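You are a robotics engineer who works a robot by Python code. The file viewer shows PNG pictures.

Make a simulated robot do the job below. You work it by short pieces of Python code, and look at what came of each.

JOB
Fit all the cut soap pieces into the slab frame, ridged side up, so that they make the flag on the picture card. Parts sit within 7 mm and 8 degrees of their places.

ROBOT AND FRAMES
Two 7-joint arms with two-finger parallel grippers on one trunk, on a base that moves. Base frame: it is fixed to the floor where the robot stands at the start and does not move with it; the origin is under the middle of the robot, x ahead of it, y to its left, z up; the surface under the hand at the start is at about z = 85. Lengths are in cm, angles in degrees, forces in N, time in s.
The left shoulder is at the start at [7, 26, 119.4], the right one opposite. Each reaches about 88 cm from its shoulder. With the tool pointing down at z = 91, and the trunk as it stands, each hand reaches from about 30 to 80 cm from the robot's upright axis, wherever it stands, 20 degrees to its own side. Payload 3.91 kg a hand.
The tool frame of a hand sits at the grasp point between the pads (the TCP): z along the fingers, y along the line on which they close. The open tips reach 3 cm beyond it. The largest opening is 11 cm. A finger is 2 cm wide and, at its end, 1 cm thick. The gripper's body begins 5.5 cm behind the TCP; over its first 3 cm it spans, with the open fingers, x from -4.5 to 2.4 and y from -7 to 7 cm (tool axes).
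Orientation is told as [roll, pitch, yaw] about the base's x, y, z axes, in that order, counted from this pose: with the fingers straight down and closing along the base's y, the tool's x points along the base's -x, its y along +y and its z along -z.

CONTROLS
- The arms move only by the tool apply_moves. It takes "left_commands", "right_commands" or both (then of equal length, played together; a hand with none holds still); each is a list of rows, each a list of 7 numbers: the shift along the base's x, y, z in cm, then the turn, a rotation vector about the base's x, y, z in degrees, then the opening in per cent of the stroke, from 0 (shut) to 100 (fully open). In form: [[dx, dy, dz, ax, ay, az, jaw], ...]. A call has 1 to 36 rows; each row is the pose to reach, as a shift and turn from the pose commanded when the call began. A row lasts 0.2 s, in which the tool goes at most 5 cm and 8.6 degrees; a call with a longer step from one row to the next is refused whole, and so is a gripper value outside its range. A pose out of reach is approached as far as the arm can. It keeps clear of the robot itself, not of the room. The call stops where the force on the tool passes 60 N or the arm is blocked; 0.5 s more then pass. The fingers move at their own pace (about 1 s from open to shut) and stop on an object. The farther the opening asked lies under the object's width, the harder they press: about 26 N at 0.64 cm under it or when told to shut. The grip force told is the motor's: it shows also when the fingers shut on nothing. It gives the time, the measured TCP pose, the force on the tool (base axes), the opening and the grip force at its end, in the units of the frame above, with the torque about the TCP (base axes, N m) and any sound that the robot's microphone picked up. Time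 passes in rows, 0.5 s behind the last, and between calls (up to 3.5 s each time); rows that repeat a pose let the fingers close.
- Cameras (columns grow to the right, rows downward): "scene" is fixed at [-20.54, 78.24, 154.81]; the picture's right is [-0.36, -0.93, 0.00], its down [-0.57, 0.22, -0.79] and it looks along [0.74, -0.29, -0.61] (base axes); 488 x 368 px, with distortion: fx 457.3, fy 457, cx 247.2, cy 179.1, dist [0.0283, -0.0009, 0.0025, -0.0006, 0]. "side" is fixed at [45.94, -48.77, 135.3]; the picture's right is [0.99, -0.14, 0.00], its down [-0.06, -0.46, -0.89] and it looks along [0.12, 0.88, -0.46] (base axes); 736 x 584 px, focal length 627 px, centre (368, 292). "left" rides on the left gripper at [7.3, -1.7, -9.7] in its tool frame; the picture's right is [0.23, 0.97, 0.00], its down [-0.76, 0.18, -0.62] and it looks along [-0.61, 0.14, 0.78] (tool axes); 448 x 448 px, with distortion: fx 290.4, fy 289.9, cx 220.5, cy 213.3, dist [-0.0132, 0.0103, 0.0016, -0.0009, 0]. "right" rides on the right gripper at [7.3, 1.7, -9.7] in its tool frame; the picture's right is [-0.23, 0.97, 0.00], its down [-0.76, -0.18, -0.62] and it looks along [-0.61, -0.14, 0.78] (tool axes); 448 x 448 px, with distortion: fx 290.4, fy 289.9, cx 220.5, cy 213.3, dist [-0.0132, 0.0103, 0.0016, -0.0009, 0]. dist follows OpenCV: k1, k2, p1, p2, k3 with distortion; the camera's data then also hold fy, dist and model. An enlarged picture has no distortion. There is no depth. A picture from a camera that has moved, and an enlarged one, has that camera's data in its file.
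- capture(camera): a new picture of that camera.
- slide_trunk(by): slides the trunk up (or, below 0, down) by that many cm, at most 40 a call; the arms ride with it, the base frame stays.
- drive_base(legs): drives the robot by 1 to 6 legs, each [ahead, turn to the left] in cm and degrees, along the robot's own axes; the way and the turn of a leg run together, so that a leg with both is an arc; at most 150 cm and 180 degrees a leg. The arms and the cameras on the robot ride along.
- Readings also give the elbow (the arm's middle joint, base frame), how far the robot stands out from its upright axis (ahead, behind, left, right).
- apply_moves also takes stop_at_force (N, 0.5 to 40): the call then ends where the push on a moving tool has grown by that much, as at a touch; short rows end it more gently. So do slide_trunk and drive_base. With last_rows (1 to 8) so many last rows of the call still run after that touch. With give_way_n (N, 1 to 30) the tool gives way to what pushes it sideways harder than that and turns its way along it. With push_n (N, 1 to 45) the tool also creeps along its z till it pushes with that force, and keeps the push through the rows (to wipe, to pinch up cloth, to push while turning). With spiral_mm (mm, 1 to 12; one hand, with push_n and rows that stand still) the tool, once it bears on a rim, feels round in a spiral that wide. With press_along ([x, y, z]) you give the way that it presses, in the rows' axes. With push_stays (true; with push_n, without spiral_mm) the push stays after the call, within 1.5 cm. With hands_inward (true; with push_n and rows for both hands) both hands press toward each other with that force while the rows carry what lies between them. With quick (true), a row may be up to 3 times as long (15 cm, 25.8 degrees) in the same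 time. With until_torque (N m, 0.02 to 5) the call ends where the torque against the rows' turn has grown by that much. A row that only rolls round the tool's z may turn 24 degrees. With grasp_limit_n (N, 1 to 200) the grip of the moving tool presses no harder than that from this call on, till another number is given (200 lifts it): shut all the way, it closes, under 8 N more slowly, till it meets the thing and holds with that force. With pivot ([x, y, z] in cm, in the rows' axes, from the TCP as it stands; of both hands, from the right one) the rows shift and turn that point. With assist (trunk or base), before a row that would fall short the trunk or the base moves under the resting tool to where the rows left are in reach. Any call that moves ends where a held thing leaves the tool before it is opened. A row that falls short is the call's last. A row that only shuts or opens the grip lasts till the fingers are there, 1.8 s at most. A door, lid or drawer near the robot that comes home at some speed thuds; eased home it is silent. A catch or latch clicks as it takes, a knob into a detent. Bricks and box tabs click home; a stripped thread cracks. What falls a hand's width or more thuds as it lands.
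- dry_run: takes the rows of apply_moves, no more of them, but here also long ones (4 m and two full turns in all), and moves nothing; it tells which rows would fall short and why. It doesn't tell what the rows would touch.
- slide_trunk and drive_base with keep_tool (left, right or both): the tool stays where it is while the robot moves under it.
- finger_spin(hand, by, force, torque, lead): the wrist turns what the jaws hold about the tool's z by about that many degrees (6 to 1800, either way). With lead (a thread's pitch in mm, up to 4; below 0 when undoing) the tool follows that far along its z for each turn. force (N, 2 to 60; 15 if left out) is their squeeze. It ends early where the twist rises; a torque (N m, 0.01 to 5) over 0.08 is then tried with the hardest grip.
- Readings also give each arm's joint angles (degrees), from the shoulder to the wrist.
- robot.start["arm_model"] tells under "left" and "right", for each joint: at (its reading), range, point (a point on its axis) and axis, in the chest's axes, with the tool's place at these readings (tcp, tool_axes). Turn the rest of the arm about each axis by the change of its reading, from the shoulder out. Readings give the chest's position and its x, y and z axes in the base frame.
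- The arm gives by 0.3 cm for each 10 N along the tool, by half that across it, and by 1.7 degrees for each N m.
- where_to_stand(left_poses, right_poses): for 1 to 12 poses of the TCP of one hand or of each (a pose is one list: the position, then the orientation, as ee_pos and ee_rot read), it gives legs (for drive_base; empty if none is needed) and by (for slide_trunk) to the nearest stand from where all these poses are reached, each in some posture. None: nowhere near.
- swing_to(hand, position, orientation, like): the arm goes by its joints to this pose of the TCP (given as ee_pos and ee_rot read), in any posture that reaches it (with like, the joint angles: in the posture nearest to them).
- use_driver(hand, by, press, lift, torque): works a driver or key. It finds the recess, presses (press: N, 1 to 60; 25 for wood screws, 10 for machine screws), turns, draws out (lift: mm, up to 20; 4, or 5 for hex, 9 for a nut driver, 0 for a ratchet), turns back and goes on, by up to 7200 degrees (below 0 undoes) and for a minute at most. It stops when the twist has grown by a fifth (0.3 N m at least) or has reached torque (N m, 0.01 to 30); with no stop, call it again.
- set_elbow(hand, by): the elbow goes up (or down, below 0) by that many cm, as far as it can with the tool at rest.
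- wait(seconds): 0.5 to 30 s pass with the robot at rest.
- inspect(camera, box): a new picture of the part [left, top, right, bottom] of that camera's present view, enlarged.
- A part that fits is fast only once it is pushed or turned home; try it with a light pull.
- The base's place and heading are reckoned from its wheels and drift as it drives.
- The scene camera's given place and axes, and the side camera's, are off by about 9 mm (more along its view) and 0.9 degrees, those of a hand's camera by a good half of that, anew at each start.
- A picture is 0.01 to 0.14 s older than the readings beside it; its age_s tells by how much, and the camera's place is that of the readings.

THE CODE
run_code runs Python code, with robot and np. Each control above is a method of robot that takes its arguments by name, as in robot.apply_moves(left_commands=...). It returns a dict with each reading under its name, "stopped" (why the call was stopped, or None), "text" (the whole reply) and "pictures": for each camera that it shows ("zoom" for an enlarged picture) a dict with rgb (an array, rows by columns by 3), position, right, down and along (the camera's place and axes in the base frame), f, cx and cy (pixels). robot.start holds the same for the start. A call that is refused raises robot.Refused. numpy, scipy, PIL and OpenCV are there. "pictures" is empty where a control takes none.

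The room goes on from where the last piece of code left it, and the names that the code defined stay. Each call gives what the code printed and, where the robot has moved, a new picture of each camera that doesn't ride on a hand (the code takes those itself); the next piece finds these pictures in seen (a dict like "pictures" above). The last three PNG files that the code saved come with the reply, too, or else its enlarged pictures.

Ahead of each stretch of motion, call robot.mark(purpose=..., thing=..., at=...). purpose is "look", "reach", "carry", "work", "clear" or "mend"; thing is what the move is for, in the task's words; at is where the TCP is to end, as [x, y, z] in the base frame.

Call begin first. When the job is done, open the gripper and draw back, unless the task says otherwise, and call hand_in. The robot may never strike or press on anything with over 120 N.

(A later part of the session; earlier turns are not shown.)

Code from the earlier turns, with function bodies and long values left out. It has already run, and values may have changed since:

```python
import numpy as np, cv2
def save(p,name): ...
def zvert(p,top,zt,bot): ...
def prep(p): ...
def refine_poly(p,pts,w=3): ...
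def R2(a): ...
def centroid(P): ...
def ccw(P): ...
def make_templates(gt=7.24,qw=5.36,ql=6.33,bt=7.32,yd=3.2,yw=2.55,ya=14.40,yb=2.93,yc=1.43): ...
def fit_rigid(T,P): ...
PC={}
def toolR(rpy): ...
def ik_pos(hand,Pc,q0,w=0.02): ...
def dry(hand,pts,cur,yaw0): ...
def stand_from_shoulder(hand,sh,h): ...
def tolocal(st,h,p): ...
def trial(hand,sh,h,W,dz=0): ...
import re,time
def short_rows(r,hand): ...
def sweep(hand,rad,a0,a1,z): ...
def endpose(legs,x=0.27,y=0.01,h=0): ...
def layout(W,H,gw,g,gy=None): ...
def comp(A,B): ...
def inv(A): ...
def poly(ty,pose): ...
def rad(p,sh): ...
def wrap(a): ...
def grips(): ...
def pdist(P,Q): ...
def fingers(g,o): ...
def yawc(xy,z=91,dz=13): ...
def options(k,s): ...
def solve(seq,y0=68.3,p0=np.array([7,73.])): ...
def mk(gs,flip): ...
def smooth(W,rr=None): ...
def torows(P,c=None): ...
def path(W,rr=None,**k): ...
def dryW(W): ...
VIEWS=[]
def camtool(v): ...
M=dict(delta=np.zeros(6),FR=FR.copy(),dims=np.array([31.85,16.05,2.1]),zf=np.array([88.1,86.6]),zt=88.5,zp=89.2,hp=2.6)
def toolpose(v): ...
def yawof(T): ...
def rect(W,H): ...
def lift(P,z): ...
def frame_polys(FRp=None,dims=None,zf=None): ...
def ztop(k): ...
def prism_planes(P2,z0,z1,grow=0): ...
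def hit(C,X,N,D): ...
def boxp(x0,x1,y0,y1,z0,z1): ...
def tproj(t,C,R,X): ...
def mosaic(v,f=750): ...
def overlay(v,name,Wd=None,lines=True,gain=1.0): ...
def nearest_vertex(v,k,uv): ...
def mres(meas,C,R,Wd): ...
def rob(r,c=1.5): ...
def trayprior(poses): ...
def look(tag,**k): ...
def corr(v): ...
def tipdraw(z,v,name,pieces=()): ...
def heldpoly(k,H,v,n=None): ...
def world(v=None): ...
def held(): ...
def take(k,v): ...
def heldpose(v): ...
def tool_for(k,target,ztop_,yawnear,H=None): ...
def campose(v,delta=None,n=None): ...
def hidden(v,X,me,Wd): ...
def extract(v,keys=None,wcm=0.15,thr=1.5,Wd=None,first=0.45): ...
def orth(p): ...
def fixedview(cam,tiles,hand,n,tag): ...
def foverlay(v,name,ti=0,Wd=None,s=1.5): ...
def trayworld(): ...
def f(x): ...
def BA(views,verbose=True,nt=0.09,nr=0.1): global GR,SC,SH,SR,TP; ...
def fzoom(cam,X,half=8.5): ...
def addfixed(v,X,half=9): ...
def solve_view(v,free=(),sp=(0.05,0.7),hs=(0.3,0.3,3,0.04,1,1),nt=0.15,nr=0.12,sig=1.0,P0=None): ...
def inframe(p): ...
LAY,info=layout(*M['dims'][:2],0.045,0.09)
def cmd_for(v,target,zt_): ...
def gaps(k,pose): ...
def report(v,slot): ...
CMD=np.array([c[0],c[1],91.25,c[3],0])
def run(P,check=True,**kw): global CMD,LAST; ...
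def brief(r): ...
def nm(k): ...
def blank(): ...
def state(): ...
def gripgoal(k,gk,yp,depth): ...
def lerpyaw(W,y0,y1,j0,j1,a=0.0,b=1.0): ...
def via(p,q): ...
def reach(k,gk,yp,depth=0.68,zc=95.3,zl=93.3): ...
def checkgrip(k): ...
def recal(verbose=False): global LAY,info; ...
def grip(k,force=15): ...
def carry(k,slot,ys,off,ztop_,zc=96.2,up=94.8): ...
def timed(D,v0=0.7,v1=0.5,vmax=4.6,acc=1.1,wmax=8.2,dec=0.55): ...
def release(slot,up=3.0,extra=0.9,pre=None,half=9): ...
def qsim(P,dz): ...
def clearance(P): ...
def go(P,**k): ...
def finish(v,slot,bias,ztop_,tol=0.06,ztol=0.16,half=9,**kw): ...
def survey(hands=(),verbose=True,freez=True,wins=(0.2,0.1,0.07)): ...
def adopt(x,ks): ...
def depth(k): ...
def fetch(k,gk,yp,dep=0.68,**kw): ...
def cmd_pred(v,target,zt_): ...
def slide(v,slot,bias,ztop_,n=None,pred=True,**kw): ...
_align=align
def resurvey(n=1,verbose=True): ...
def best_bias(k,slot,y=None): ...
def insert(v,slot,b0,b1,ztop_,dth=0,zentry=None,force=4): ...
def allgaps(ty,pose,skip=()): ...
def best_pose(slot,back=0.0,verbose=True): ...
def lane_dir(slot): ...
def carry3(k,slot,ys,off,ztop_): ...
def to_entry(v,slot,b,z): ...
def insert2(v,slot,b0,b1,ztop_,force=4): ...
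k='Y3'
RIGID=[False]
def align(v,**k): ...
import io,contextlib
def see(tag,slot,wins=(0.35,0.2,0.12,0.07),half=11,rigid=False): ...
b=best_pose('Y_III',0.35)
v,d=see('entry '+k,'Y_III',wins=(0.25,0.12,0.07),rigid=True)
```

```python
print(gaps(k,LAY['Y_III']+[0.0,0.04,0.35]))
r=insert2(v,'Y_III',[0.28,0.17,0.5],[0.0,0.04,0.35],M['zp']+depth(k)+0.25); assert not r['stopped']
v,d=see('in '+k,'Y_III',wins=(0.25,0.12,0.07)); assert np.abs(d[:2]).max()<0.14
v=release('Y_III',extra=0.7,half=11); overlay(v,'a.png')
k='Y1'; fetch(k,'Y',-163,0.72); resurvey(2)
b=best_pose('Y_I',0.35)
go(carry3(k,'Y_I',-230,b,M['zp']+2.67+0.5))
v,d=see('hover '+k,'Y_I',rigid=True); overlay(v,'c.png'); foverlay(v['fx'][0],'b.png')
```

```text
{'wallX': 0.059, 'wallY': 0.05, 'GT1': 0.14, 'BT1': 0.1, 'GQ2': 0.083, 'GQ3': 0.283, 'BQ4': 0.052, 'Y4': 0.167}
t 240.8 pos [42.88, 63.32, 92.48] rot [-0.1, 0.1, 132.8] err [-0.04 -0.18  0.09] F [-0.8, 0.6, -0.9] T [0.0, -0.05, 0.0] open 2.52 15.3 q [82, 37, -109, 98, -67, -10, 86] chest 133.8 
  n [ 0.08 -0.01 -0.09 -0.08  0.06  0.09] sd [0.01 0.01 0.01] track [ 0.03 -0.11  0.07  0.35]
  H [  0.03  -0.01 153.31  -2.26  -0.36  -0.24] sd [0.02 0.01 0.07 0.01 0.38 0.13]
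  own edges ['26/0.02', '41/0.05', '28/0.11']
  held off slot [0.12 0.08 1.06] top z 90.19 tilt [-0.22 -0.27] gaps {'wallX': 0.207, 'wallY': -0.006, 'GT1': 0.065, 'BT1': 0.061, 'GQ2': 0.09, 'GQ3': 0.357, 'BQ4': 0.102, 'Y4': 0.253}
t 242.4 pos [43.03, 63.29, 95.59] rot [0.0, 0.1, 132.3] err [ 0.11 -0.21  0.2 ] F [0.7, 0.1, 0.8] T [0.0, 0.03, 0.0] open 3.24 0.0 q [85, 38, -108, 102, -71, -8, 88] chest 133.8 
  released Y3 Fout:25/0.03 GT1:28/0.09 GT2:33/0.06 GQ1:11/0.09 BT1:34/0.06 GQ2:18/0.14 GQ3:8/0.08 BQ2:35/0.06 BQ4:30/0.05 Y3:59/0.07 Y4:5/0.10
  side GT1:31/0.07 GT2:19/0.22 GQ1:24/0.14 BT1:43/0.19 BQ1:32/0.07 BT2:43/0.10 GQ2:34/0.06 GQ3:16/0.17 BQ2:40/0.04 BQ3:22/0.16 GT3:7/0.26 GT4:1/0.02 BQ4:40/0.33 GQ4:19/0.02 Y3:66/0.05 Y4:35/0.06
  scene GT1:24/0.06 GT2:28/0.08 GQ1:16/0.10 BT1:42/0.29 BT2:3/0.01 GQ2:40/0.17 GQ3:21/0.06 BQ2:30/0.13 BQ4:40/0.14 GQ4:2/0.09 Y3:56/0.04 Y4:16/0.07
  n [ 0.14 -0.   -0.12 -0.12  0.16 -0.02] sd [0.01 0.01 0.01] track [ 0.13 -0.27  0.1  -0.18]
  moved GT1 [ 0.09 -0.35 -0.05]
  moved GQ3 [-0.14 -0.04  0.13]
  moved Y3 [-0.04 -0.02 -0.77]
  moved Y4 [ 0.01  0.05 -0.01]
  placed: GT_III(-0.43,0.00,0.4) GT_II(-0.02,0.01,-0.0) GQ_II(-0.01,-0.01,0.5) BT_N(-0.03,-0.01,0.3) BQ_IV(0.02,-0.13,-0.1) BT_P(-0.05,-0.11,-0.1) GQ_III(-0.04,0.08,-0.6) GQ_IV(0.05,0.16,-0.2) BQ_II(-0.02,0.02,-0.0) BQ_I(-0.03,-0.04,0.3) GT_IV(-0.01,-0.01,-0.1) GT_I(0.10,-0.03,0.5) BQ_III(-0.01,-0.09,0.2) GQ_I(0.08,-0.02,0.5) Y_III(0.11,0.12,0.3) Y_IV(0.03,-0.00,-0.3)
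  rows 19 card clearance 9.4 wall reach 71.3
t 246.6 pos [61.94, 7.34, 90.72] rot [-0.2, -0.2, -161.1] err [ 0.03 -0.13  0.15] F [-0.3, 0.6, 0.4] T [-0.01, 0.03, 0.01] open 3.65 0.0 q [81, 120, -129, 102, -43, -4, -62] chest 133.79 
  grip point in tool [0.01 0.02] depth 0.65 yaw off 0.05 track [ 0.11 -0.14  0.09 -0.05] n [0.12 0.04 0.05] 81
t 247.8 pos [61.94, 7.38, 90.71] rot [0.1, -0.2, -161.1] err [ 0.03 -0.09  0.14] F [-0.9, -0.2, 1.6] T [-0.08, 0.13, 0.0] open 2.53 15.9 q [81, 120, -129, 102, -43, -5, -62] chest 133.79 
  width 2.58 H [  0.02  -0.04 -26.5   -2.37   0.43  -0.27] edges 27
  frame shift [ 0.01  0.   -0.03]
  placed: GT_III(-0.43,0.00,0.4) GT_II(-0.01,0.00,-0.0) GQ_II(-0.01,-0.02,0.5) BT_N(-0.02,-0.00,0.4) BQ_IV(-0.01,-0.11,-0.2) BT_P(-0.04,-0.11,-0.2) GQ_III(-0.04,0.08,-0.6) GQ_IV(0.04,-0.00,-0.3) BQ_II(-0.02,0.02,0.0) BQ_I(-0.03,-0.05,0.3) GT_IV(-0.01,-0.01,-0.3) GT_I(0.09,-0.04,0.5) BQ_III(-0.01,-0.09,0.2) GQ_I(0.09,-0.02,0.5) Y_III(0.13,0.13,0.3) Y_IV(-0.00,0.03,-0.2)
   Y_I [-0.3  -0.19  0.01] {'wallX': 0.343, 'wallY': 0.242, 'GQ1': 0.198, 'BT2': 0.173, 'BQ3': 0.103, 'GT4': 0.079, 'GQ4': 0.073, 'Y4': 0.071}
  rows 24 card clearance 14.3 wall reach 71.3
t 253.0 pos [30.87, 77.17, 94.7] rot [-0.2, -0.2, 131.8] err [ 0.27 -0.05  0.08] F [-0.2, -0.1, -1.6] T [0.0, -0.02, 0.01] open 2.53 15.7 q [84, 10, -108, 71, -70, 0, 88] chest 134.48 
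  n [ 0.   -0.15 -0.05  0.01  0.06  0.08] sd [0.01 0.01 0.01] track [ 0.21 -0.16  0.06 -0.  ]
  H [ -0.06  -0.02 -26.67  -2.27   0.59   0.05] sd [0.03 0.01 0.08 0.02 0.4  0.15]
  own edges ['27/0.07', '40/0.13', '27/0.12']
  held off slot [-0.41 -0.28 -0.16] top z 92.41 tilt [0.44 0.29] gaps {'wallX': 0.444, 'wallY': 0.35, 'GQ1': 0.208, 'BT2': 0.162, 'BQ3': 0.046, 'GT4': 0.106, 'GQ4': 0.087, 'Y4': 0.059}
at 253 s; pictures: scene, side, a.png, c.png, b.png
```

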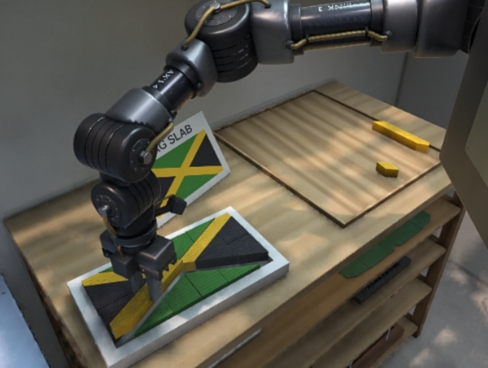

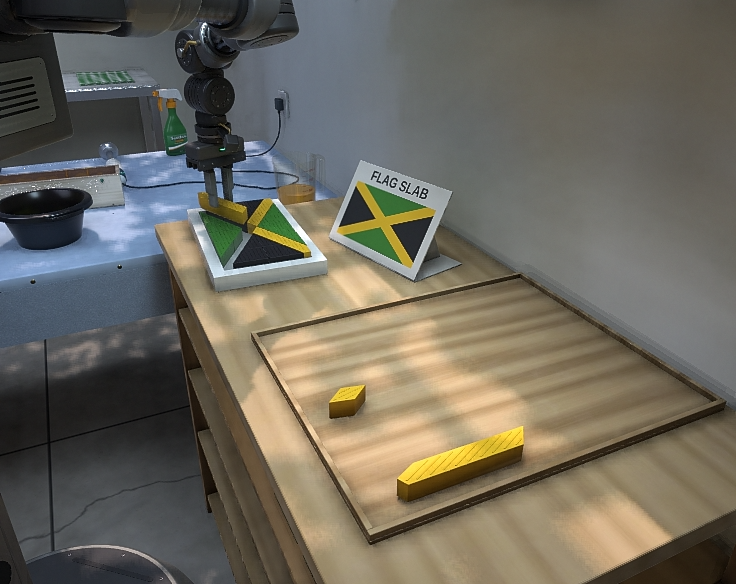

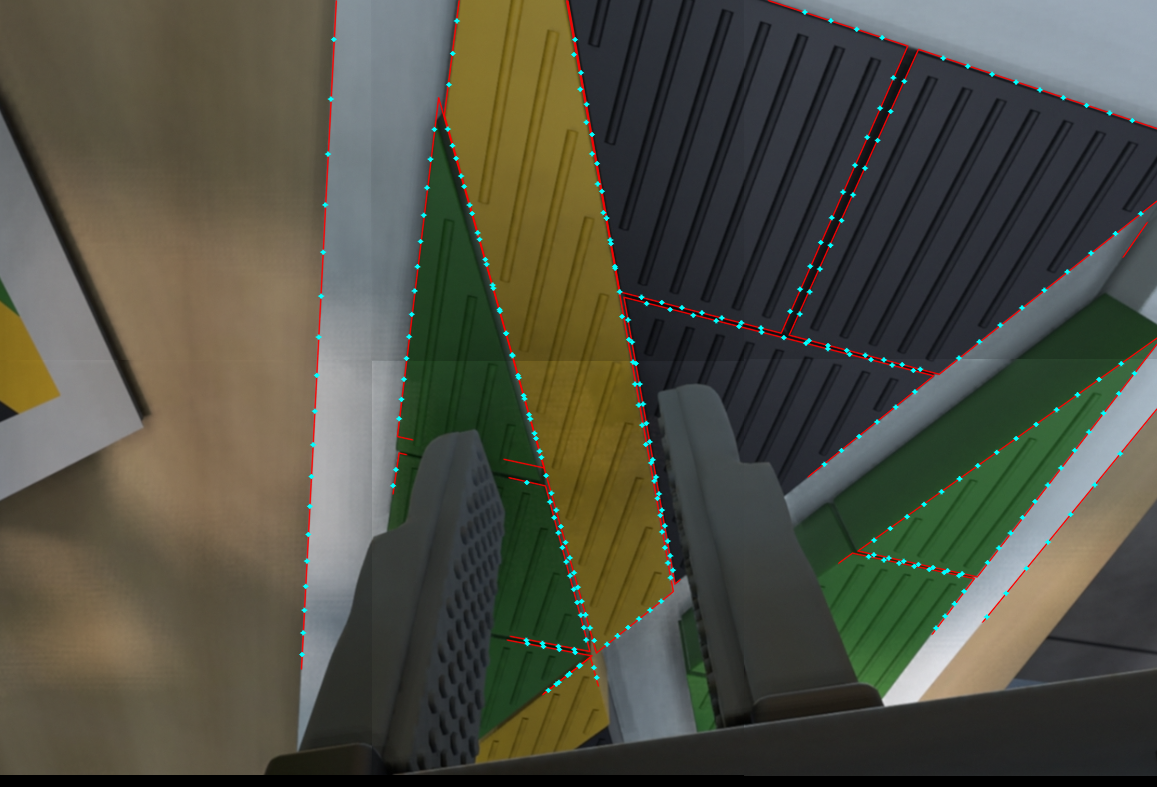

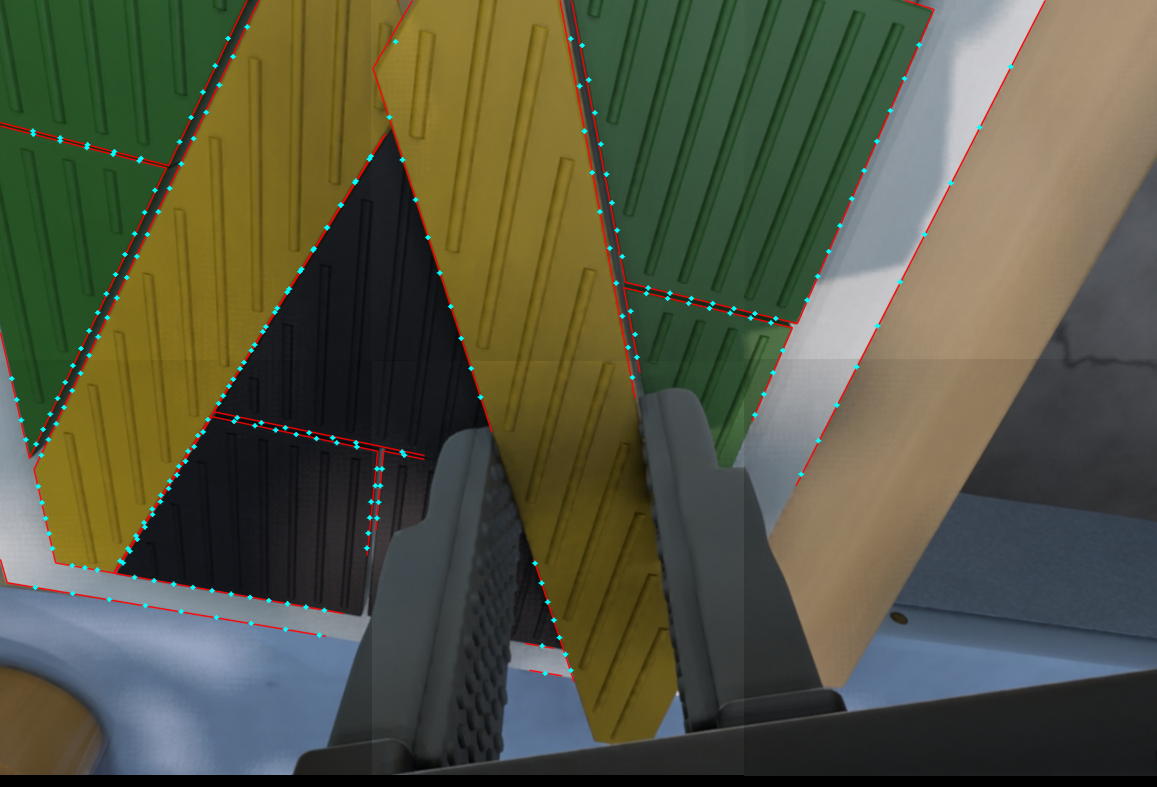

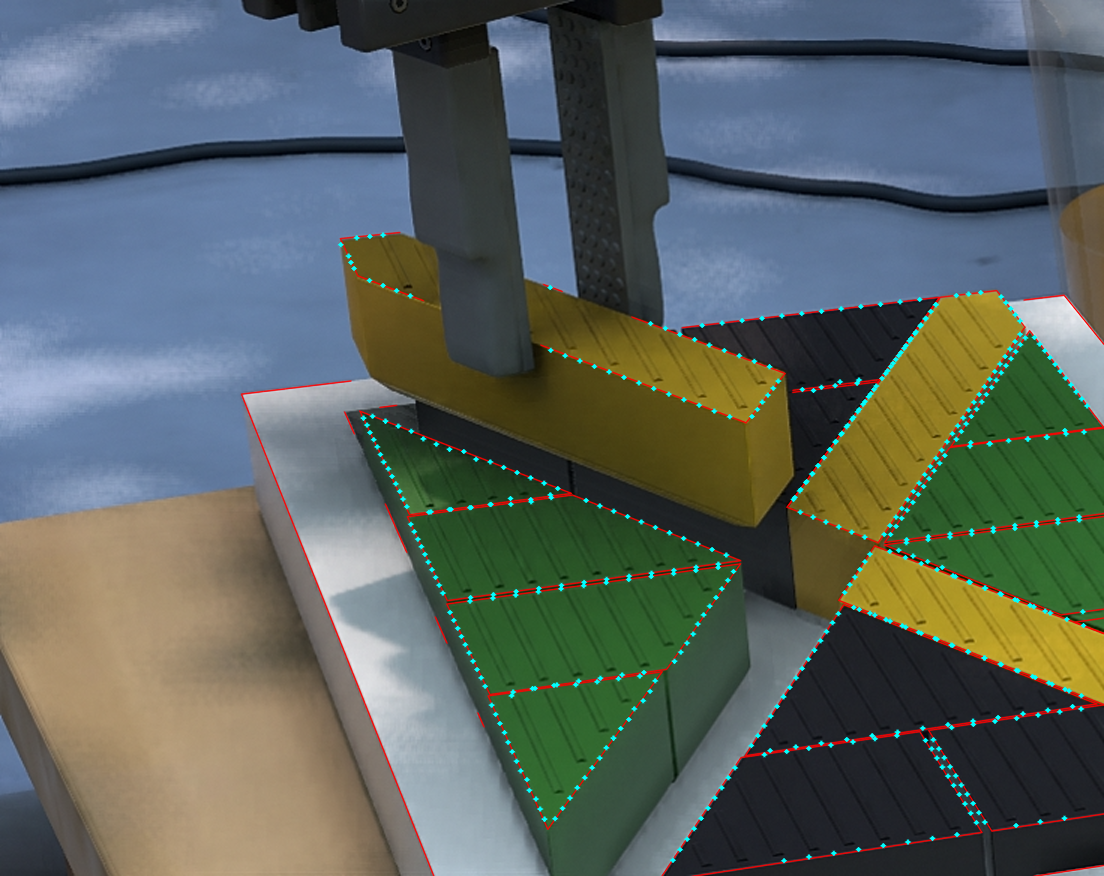

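```python
PC['GT1']['pose']=comp(M['FR'],LAY['GT_III']+[-0.07,0.02,0.3])
vr=[u for u in VIEWS if u['tag']=='released Y3'][0]
Wd=world(vr); Wd={j:P for j,P in Wd.items() if j[0]=='F' or vr['where'][j]=='placed'}
extract(vr,wcm=0.06,Wd=Wd)
us,x,ks,Wd2=survey([vr],verbose=False,freez=False,wins=(0.06,0.05))
for i,j in enumerate(ks):
    if j in ('GT1','Y3','BQ4','BT1','GQ2'): PC[j]['pose']=x[3+4*i:6+4*i].copy()
state(); print(gaps('Y3',inframe(PC['Y3']['pose'])))
for bk in (0.35,0.2,0.1,0): best_pose('Y_II',bk)
best_pose('Y_I',0.3)
print(gaps('Y1',LAY['Y_I']+[0.02,-0.02,0.1]))
PC['Y1']['where']='placed'; old=PC['Y1']['pose'].copy(); PC['Y1']['pose']=comp(M['FR'],LAY['Y_I']+[0.01,-0.02,0.1]); best_pose('YD'); PC['Y1']['where']='held'; PC['Y1']['pose']=old
a=fzoom('side',np.r_[comp(M['FR'],np.array([-14,-7,0]))[:2],89],4); save(a,'a.png'); b_=fzoom('scene',np.r_[comp(M['FR'],np.array([-11,-5,0]))[:2],89],4); save(b_,'b.png')
```

```text
placed: GT_III(-0.06,0.00,0.6) GT_II(-0.01,0.01,-0.0) GQ_II(-0.01,-0.02,0.5) BT_N(-0.03,-0.00,0.4) BQ_IV(0.00,-0.11,-0.2) BT_P(-0.04,-0.12,-0.1) GQ_III(-0.03,0.09,-0.5) GQ_IV(0.04,-0.00,-0.3) BQ_II(-0.02,0.02,0.0) BQ_I(-0.03,-0.05,0.3) GT_IV(-0.01,-0.01,-0.2) GT_I(0.09,-0.04,0.5) BQ_III(-0.01,-0.08,0.2) GQ_I(0.09,-0.02,0.5) Y_III(0.12,0.13,0.3) Y_IV(-0.01,0.02,-0.2)
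{'wallX': 0.181, 'wallY': 0.146, 'GT1': 0.155, 'BT1': 0.077, 'GQ2': 0.089, 'GQ3': 0.289, 'BQ4': 0.017, 'Y4': 0.184}
   Y_II [ 0.32 -0.13  0.51] {'wallX': 0.337, 'wallY': 0.231, 'GT2': 0.099, 'GQ1': 0.041, 'BT1': 0.189, 'BQ2': 0.079, 'GQ4': 0.087, 'Y3': 0.04}
   Y_II [ 0.19 -0.07  0.5 ] {'wallX': 0.202, 'wallY': 0.164, 'GT2': 0.099, 'GQ1': 0.041, 'BT1': 0.19, 'BQ2': 0.079, 'GQ4': 0.088, 'Y3': 0.04}
   Y_II [ 0.1  -0.02  0.5 ] {'wallX': 0.112, 'wallY': 0.12, 'GT2': 0.099, 'GQ1': 0.041, 'BT1': 0.189, 'BQ2': 0.078, 'GQ4': 0.177, 'Y3': 0.04}
   Y_II [0.   0.   0.32] {'wallX': 0.025, 'wallY': 0.079, 'GT2': 0.127, 'GQ1': 0.07, 'BT1': 0.169, 'BQ2': 0.082, 'GQ4': 0.284, 'Y3': 0.068}
   Y_I [-0.25 -0.17 -0.01] {'wallX': 0.296, 'wallY': 0.224, 'GQ1': 0.199, 'BT2': 0.181, 'BQ3': 0.097, 'GT4': 0.08, 'GQ4': 0.077, 'Y4': 0.074}
{'wallX': 0.029, 'wallY': 0.063, 'GQ1': 0.205, 'BT2': 0.178, 'BQ3': 0.121, 'GT4': 0.074, 'GQ4': 0.083, 'Y4': 0.09}
   YD [0.04 0.08 0.1 ] {'GQ1': 0.131, 'BT1': 0.211, 'BT2': 0.27, 'GQ2': 0.216, 'GQ3': 0.252, 'GQ4': 0.119, 'Y1': 0.029, 'Y3': 0.029, 'Y4': 0.147}
at 253 s; pictures: a.png, b.png
```

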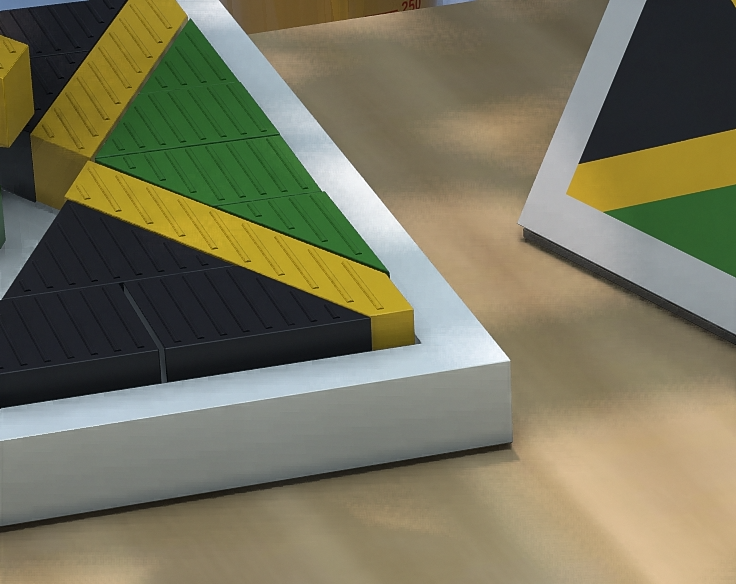

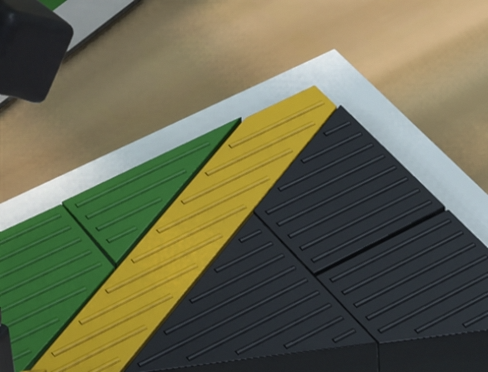

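```python
dI=lane_dir('Y_I'); nI=np.array([-dI[1],dI[0]])
b0=best_pose('Y_I',2.0)
for bk in (2.6,2.9,3.1,3.3,3.5,3.6):
    off=b0+np.r_[dI*(bk-2.0),0]; print(bk,off,gaps('Y1',LAY['Y_I']+off))
```

```text
Y_I [-1.77 -0.93 -0.09] {'GQ1': 0.195, 'BT2': 0.182, 'BQ3': 0.09, 'GT4': 0.084, 'GQ4': 0.073, 'Y4': 0.072}
2.6 [-2.31 -1.2  -0.09] {'GQ1': 0.195, 'BT2': 0.181, 'BQ3': 0.093, 'GT4': 0.085, 'GQ4': 0.074, 'Y4': 0.07}
2.9 [-2.58 -1.33 -0.09] {'GQ1': 0.196, 'BT2': 0.181, 'BQ3': 0.095, 'GT4': 0.085, 'GQ4': 0.074, 'Y3': 0.304, 'Y4': 0.069}
3.1 [-2.75 -1.42 -0.09] {'GQ1': 0.196, 'BT1': 0.337, 'BT2': 0.18, 'GQ2': 0.331, 'GQ3': 0.317, 'BQ3': 0.096, 'GT4': 0.086, 'GQ4': 0.075, 'Y3': 0.144, 'Y4': 0.069}
3.3 [-2.93 -1.51 -0.09] {'GQ1': 0.197, 'BT1': 0.19, 'BT2': 0.18, 'GQ2': 0.171, 'GQ3': 0.174, 'BQ3': 0.097, 'GT4': 0.086, 'GQ4': 0.075, 'Y3': -0.016, 'Y4': 0.068}
3.5 [-3.11 -1.6  -0.09] {'GQ1': 0.197, 'BT1': 0.189, 'BT2': 0.18, 'GQ2': 0.063, 'GQ3': 0.173, 'BQ3': 0.098, 'GT4': 0.086, 'GQ4': 0.075, 'Y3': -0.176, 'Y4': 0.068}
3.6 [-3.2  -1.65 -0.09] {'GQ1': 0.197, 'BT1': 0.188, 'BT2': 0.18, 'GQ2': 0.062, 'GQ3': 0.173, 'BQ3': 0.099, 'GT4': 0.086, 'GQ4': 0.075, 'Y3': -0.256, 'Y4': 0.068}
at 253 s; pictures: none, as the robot has not moved
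```

```python
off=lambda bk: b0+np.r_[dI*(bk-2.0),0]
robot.mark(purpose='mend',thing='yellow bar soap piece that stopped short of its corner',at=[float(x) for x in tool_for(k,comp(M['FR'],LAY['Y_I']+off(3.45)),M['zp']+1,-230)[:3]])
c=cmd_pred(v,LAY['Y_I']+off(2.85),M['zp']+2.67+0.05); L=CMD[2]-c[2]
P=[np.r_[CMD[:2]+(c[:2]-CMD[:2])*a_,CMD[2]-b_*L,CMD[3]+(c[3]-CMD[3])*a_,0] for a_,b_ in ((0.2,0.02),(0.48,0.08),(0.76,0.2),(0.94,0.4),(1,0.65),(1,0.86),(1,1))]
r=run(P,stop_at_force=3)
v,d=see('entry '+k,'Y_I',wins=(0.25,0.12,0.07),rigid=True); foverlay(v['fx'][0],'a.png'); overlay(v,'c.png'); print(off(2.85))
```

```text
t 254.9 pos [32.23, 75.37, 94.15] rot [-0.1, -0.2, 131.8] err [ 0.03 -0.05  0.1 ] F [0.4, 0.0, -1.1] T [-0.01, -0.01, 0.0] open 2.53 15.2 q [83, 14, -107, 76, -70, -2, 89] chest 134.48 
  n [ 0.06 -0.05 -0.06 -0.04 -0.05  0.12] sd [0.01 0.01 0.01] track [ 0.14 -0.18  0.01 -0.04]
  H [ -0.02  -0.02 -26.7   -2.29  -0.24   0.07] sd [0.02 0.01 0.08 0.01 0.39 0.15]
  own edges ['27/0.03', '40/0.07', '27/0.11']
  held off slot [-2.53 -1.27 -0.14] top z 91.77 tilt [-0.23 -0.26] gaps {'GQ1': 0.164, 'BT2': 0.216, 'BQ3': 0.119, 'GT4': 0.054, 'GQ4': 0.035, 'Y3': 0.386, 'Y4': 0.109}
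[-2.53 -1.31 -0.09]
at 255 s; pictures: scene, side, a.png, c.png
```

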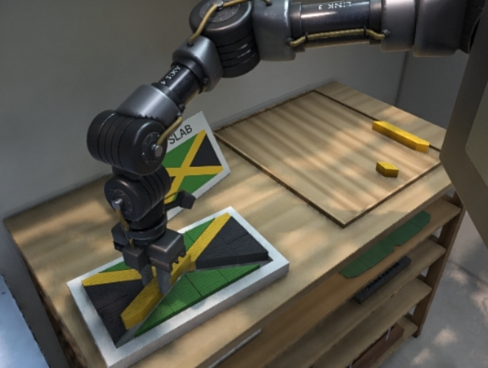

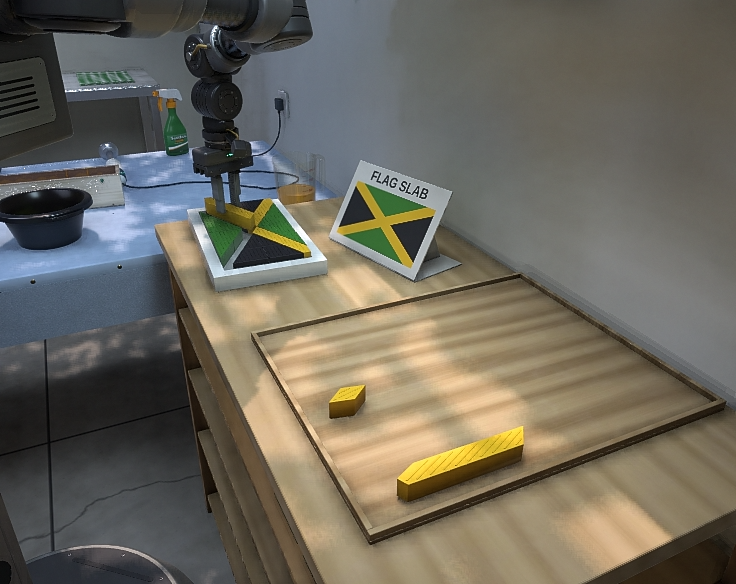

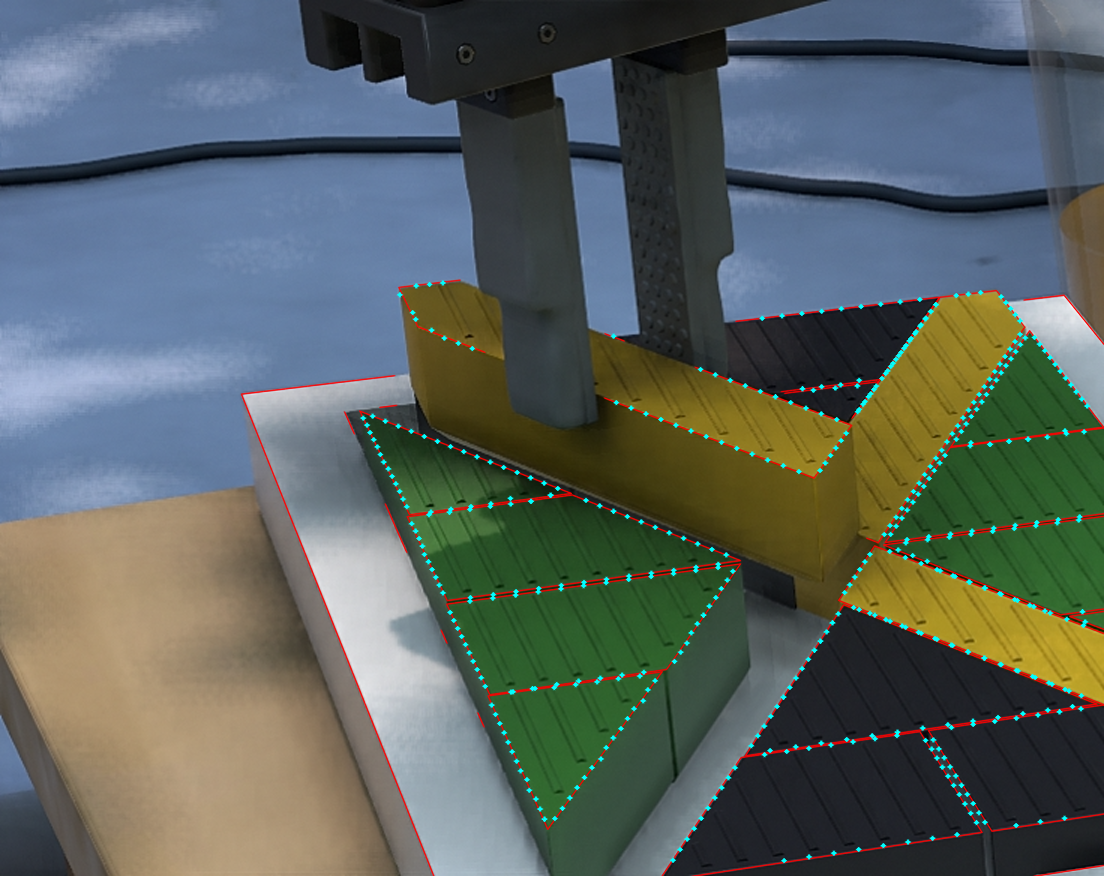

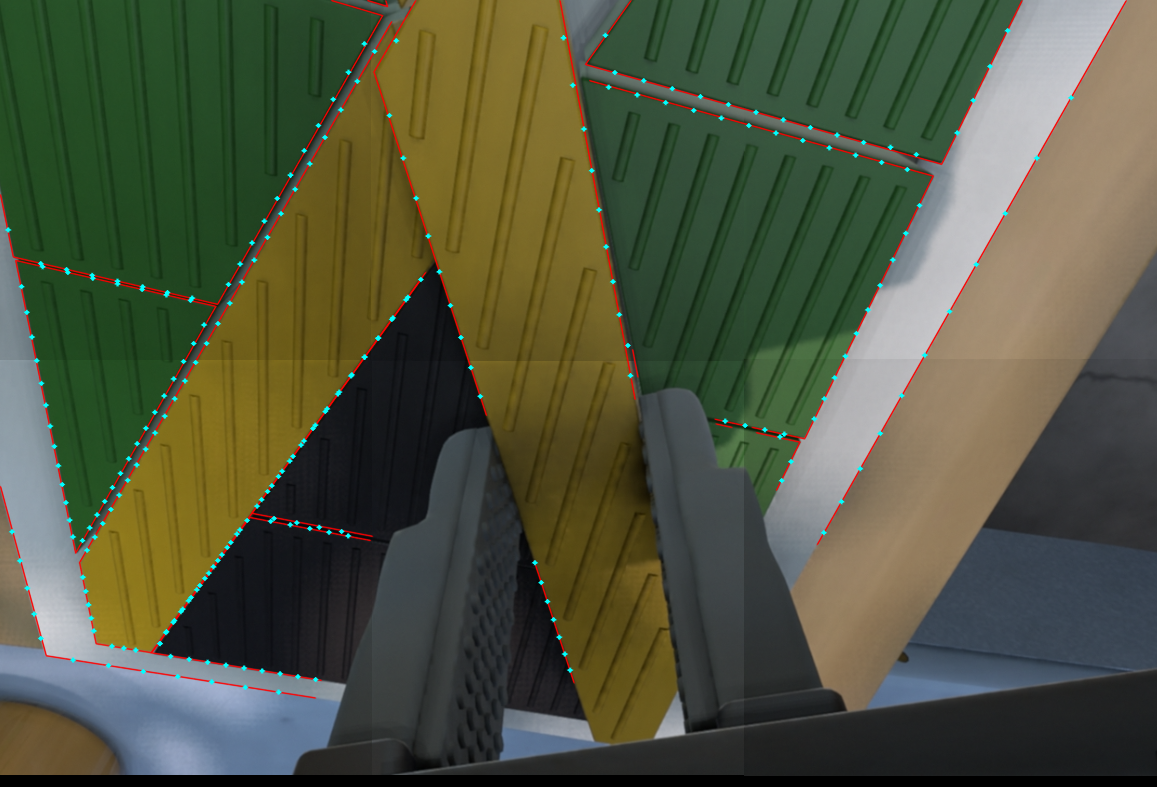

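```python
zr=M['zp']+depth(k)+0.3; at=lambda b,z: cmd_for(v,LAY['Y_I']+b,z)
P=[]; z=heldpose(v)[1]-0.08
while z>M['zp']+2.27: P.append(at(off(2.85),z)); z-=0.14
while z>zr+0.3: P.append(at(off(2.85),z)); z-=0.3
P+=[at(off(2.95),zr+0.1),at(off(3.12),zr),at(off(3.26),zr),at(off(3.36),zr),at(off(3.43),zr),at(off(3.48),zr)]
r=run(P,stop_at_force=4)
PC['Y3']['pose']=comp(M['FR'],LAY['Y_III']+[0.02,0.06,0.3])
v,d=see('pushed '+k,'Y_I',wins=(0.2,0.12,0.07)); state(); print(gaps('Y3',inframe(PC['Y3']['pose'])))
a=fzoom('side',np.r_[comp(M['FR'],np.array([-14,-7,0]))[:2],89],4); save(a,'a.png'); foverlay(v['fx'][0],'b.png'); overlay(v,'c.png')
```

```text
t 257.6 pos [32.76, 74.9, 92.46] rot [-0.2, -0.3, 131.8] err [ 0.1  -0.05  0.07] F [-0.5, -0.6, -1.6] T [-0.02, 0.0, -0.03] open 2.53 15.3 q [81, 14, -108, 75, -68, -3, 88] chest 134.48 
  n [-0.01  0.01 -0.08 -0.06  0.06  0.15] sd [0.01 0.01 0.01] track [ 0.1  -0.15  0.04 -0.  ]
  H [  0.02  -0.02 -26.72  -2.31  -0.41   0.07] sd [0.02 0.01 0.07 0.01 0.38 0.15]
  moved BT1 [ 0.03  0.16 -0.03]
  moved BT2 [0.01 0.04 0.06]
  moved GQ2 [-0.02 -0.03  0.15]
  moved GQ3 [0.03 0.02 0.14]
  moved GQ4 [-0.03 -0.03 -0.44]
  moved Y3 [ 0.01  0.04 -0.24]
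  own edges ['27/0.02', '40/0.10', '28/0.08']
  held off slot [-3.02 -1.55 -0.07] top z 90.12 tilt [-0.35 -0.29] gaps {'GQ1': 0.214, 'BT1': 0.099, 'BT2': 0.229, 'GQ2': 0.082, 'GQ3': 0.225, 'BQ3': 0.109, 'GT4': 0.12, 'GQ4': 0.14, 'Y3': 0.042, 'Y4': 0.084}
  placed: GT_III(-0.06,0.00,0.6) GT_II(-0.01,0.01,-0.0) GQ_II(-0.04,-0.00,0.7) BT_N(0.12,-0.07,0.3) BQ_IV(0.01,-0.12,-0.2) BT_P(-0.00,-0.14,-0.1) GQ_III(-0.05,0.11,-0.4) GQ_IV(0.05,-0.05,-0.2) BQ_II(-0.02,0.01,0.0) BQ_I(-0.04,-0.05,0.0) GT_IV(-0.01,-0.01,-0.2) GT_I(0.09,-0.01,0.2) BQ_III(-0.01,-0.08,0.2) GQ_I(0.07,0.02,0.0) Y_III(0.06,0.04,0.1) Y_IV(-0.01,0.02,-0.1)
{'wallX': 0.103, 'wallY': 0.09, 'GT1': 0.099, 'BT1': -0.008, 'GQ2': 0.003, 'GQ3': 0.253, 'BQ4': 0.041, 'Y4': 0.112}
at 258 s; pictures: scene, side, a.png, b.png, c.png
```

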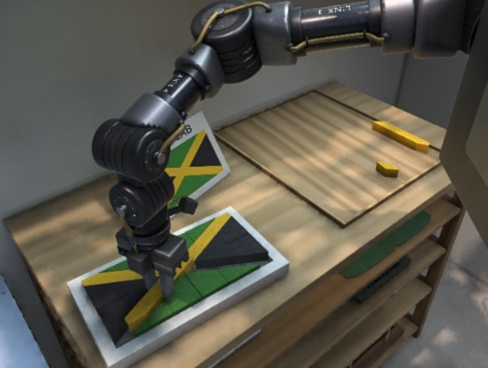

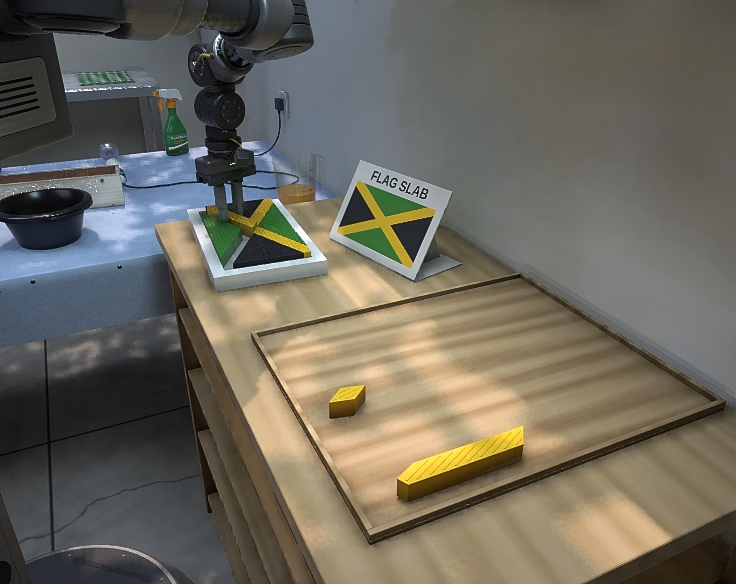

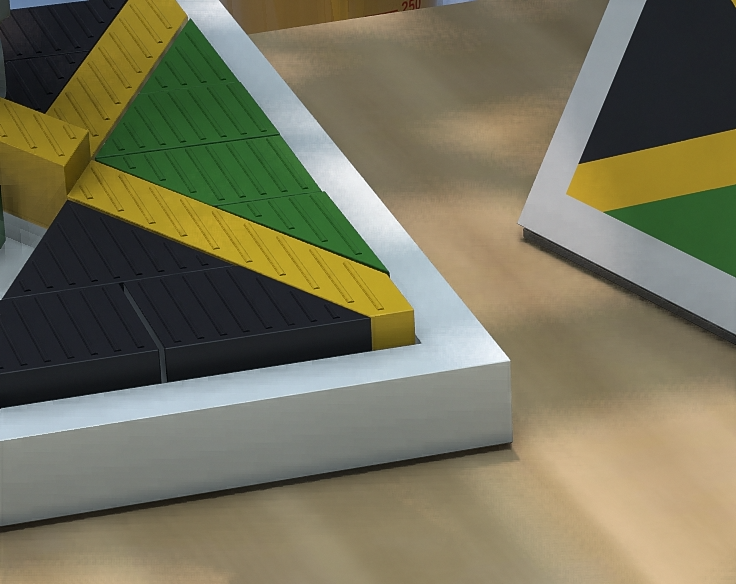

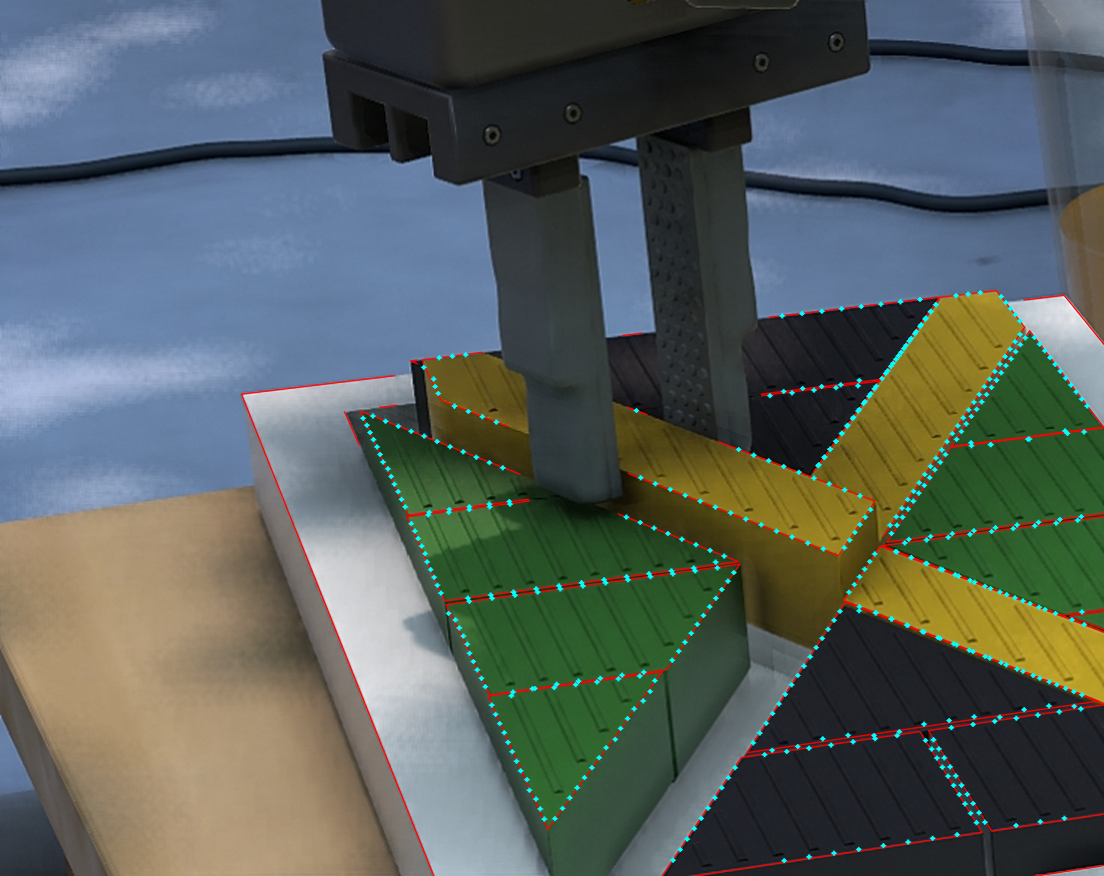

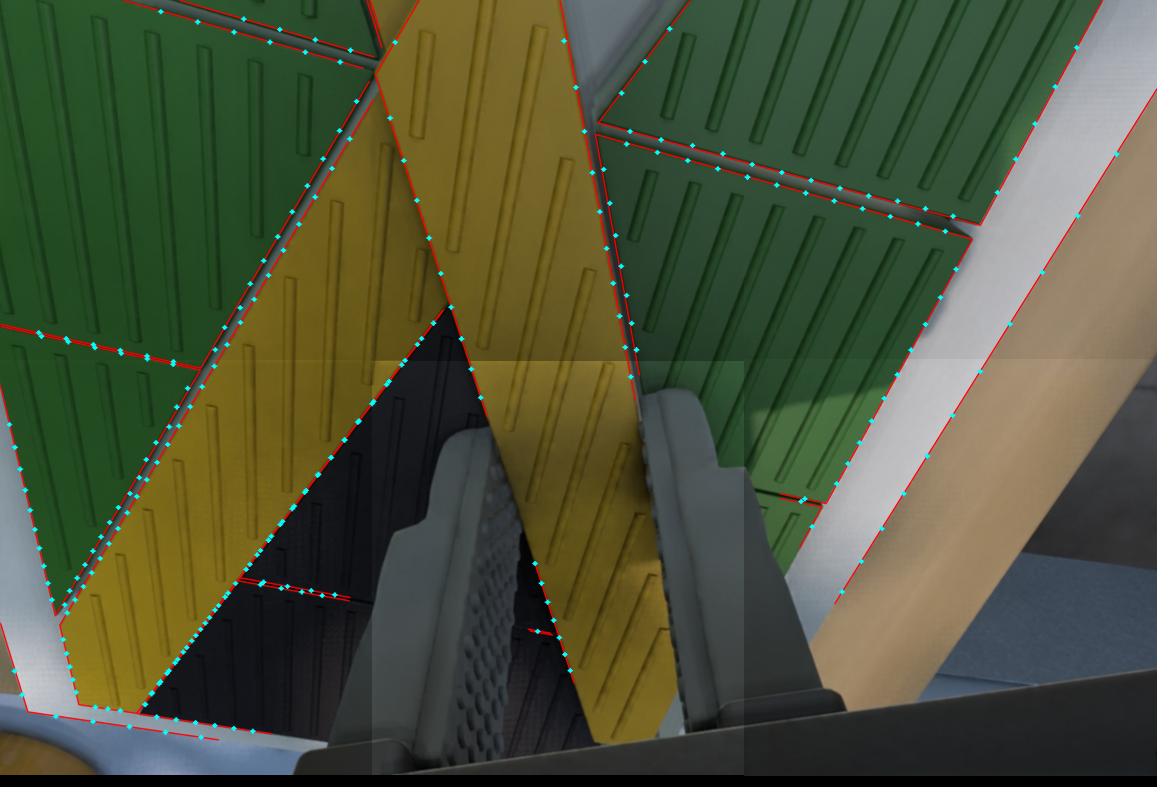

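```python
for j,s_,o_ in (('BT1','BT_N',[-0.03,0,0.4]),('BT2','BT_P',[-0.04,-0.12,-0.1]),('GQ2','GQ_III',[-0.03,0.08,-0.5]),('GQ3','GQ_IV',[0.04,0,-0.3]),('GQ1','GQ_II',[-0.01,-0.02,0.5])): PC[j]['pose']=comp(M['FR'],LAY[s_]+o_)
at=lambda b,z: cmd_for(v,LAY['Y_I']+b,z); cur_=d.copy(); zr=heldpose(v)[1]
r=run([at(cur_+np.r_[dI*0.06,0],zr),at(cur_+np.r_[dI*0.12,0],zr)],stop_at_force=4)
robot.mark(purpose='carry',thing=nm(k),at=[float(x) for x in tool_for(k,comp(M['FR'],LAY['Y_I']),M['zp']+1,-230)[:3]])
fin=np.array([0.01,-0.02,0.0]); s0=cur_+np.r_[dI*0.12,0]
r=run([at(s0+(fin-s0)*t,zr-0.07*t) for t in (0.08,0.21,0.35,0.49,0.63,0.76,0.86,0.93,0.975,1.0)],stop_at_force=5)
v,d=see('in '+k,'Y_I',wins=(0.2,0.12,0.07),rigid=True); foverlay(v['fx'][0],'b.png'); overlay(v,'c.png')
a=fzoom('side',np.r_[comp(M['FR'],np.array([-14,-7,0]))[:2],89],4); save(a,'a.png')
```

```text
t 258.4 pos [32.87, 74.82, 92.47] rot [-0.1, -0.2, 131.7] err [ 0.13 -0.04  0.08] F [0.7, 0.3, -1.7] T [0.01, 0.02, 0.0] open 2.53 15.3 q [81, 14, -108, 75, -68, -3, 88] chest 134.48 
t 260.9 pos [30.44, 77.33, 92.34] rot [-0.1, -0.1, 131.8] err [ 0.06 -0.15  0.02] F [-0.2, -0.5, -1.4] T [-0.03, -0.03, 0.01] open 2.53 15.1 q [81, 9, -108, 67, -69, -1, 86] chest 134.47 
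  n [ 0.18 -0.11  0.03 -0.04  0.02  0.09] sd [0.01 0.01 0.01] track [ 0.1  -0.14 -0.09 -0.16]
  H [  0.    -0.01 -26.61  -2.27  -0.38   0.19] sd [0.02 0.01 0.07 0.01 0.41 0.15]
  own edges ['27/0.06', '40/0.20', '28/0.07']
  held off slot [ 0.   -0.02 -0.05] top z 89.97 tilt [-0.34 -0.17] gaps {'wallX': 0.04, 'wallY': 0.081, 'GQ1': 0.173, 'BT2': 0.215, 'BQ3': 0.125, 'GT4': 0.106, 'GQ4': 0.125, 'Y4': 0.103}
at 261 s; pictures: scene, side, b.png, c.png, a.png
```

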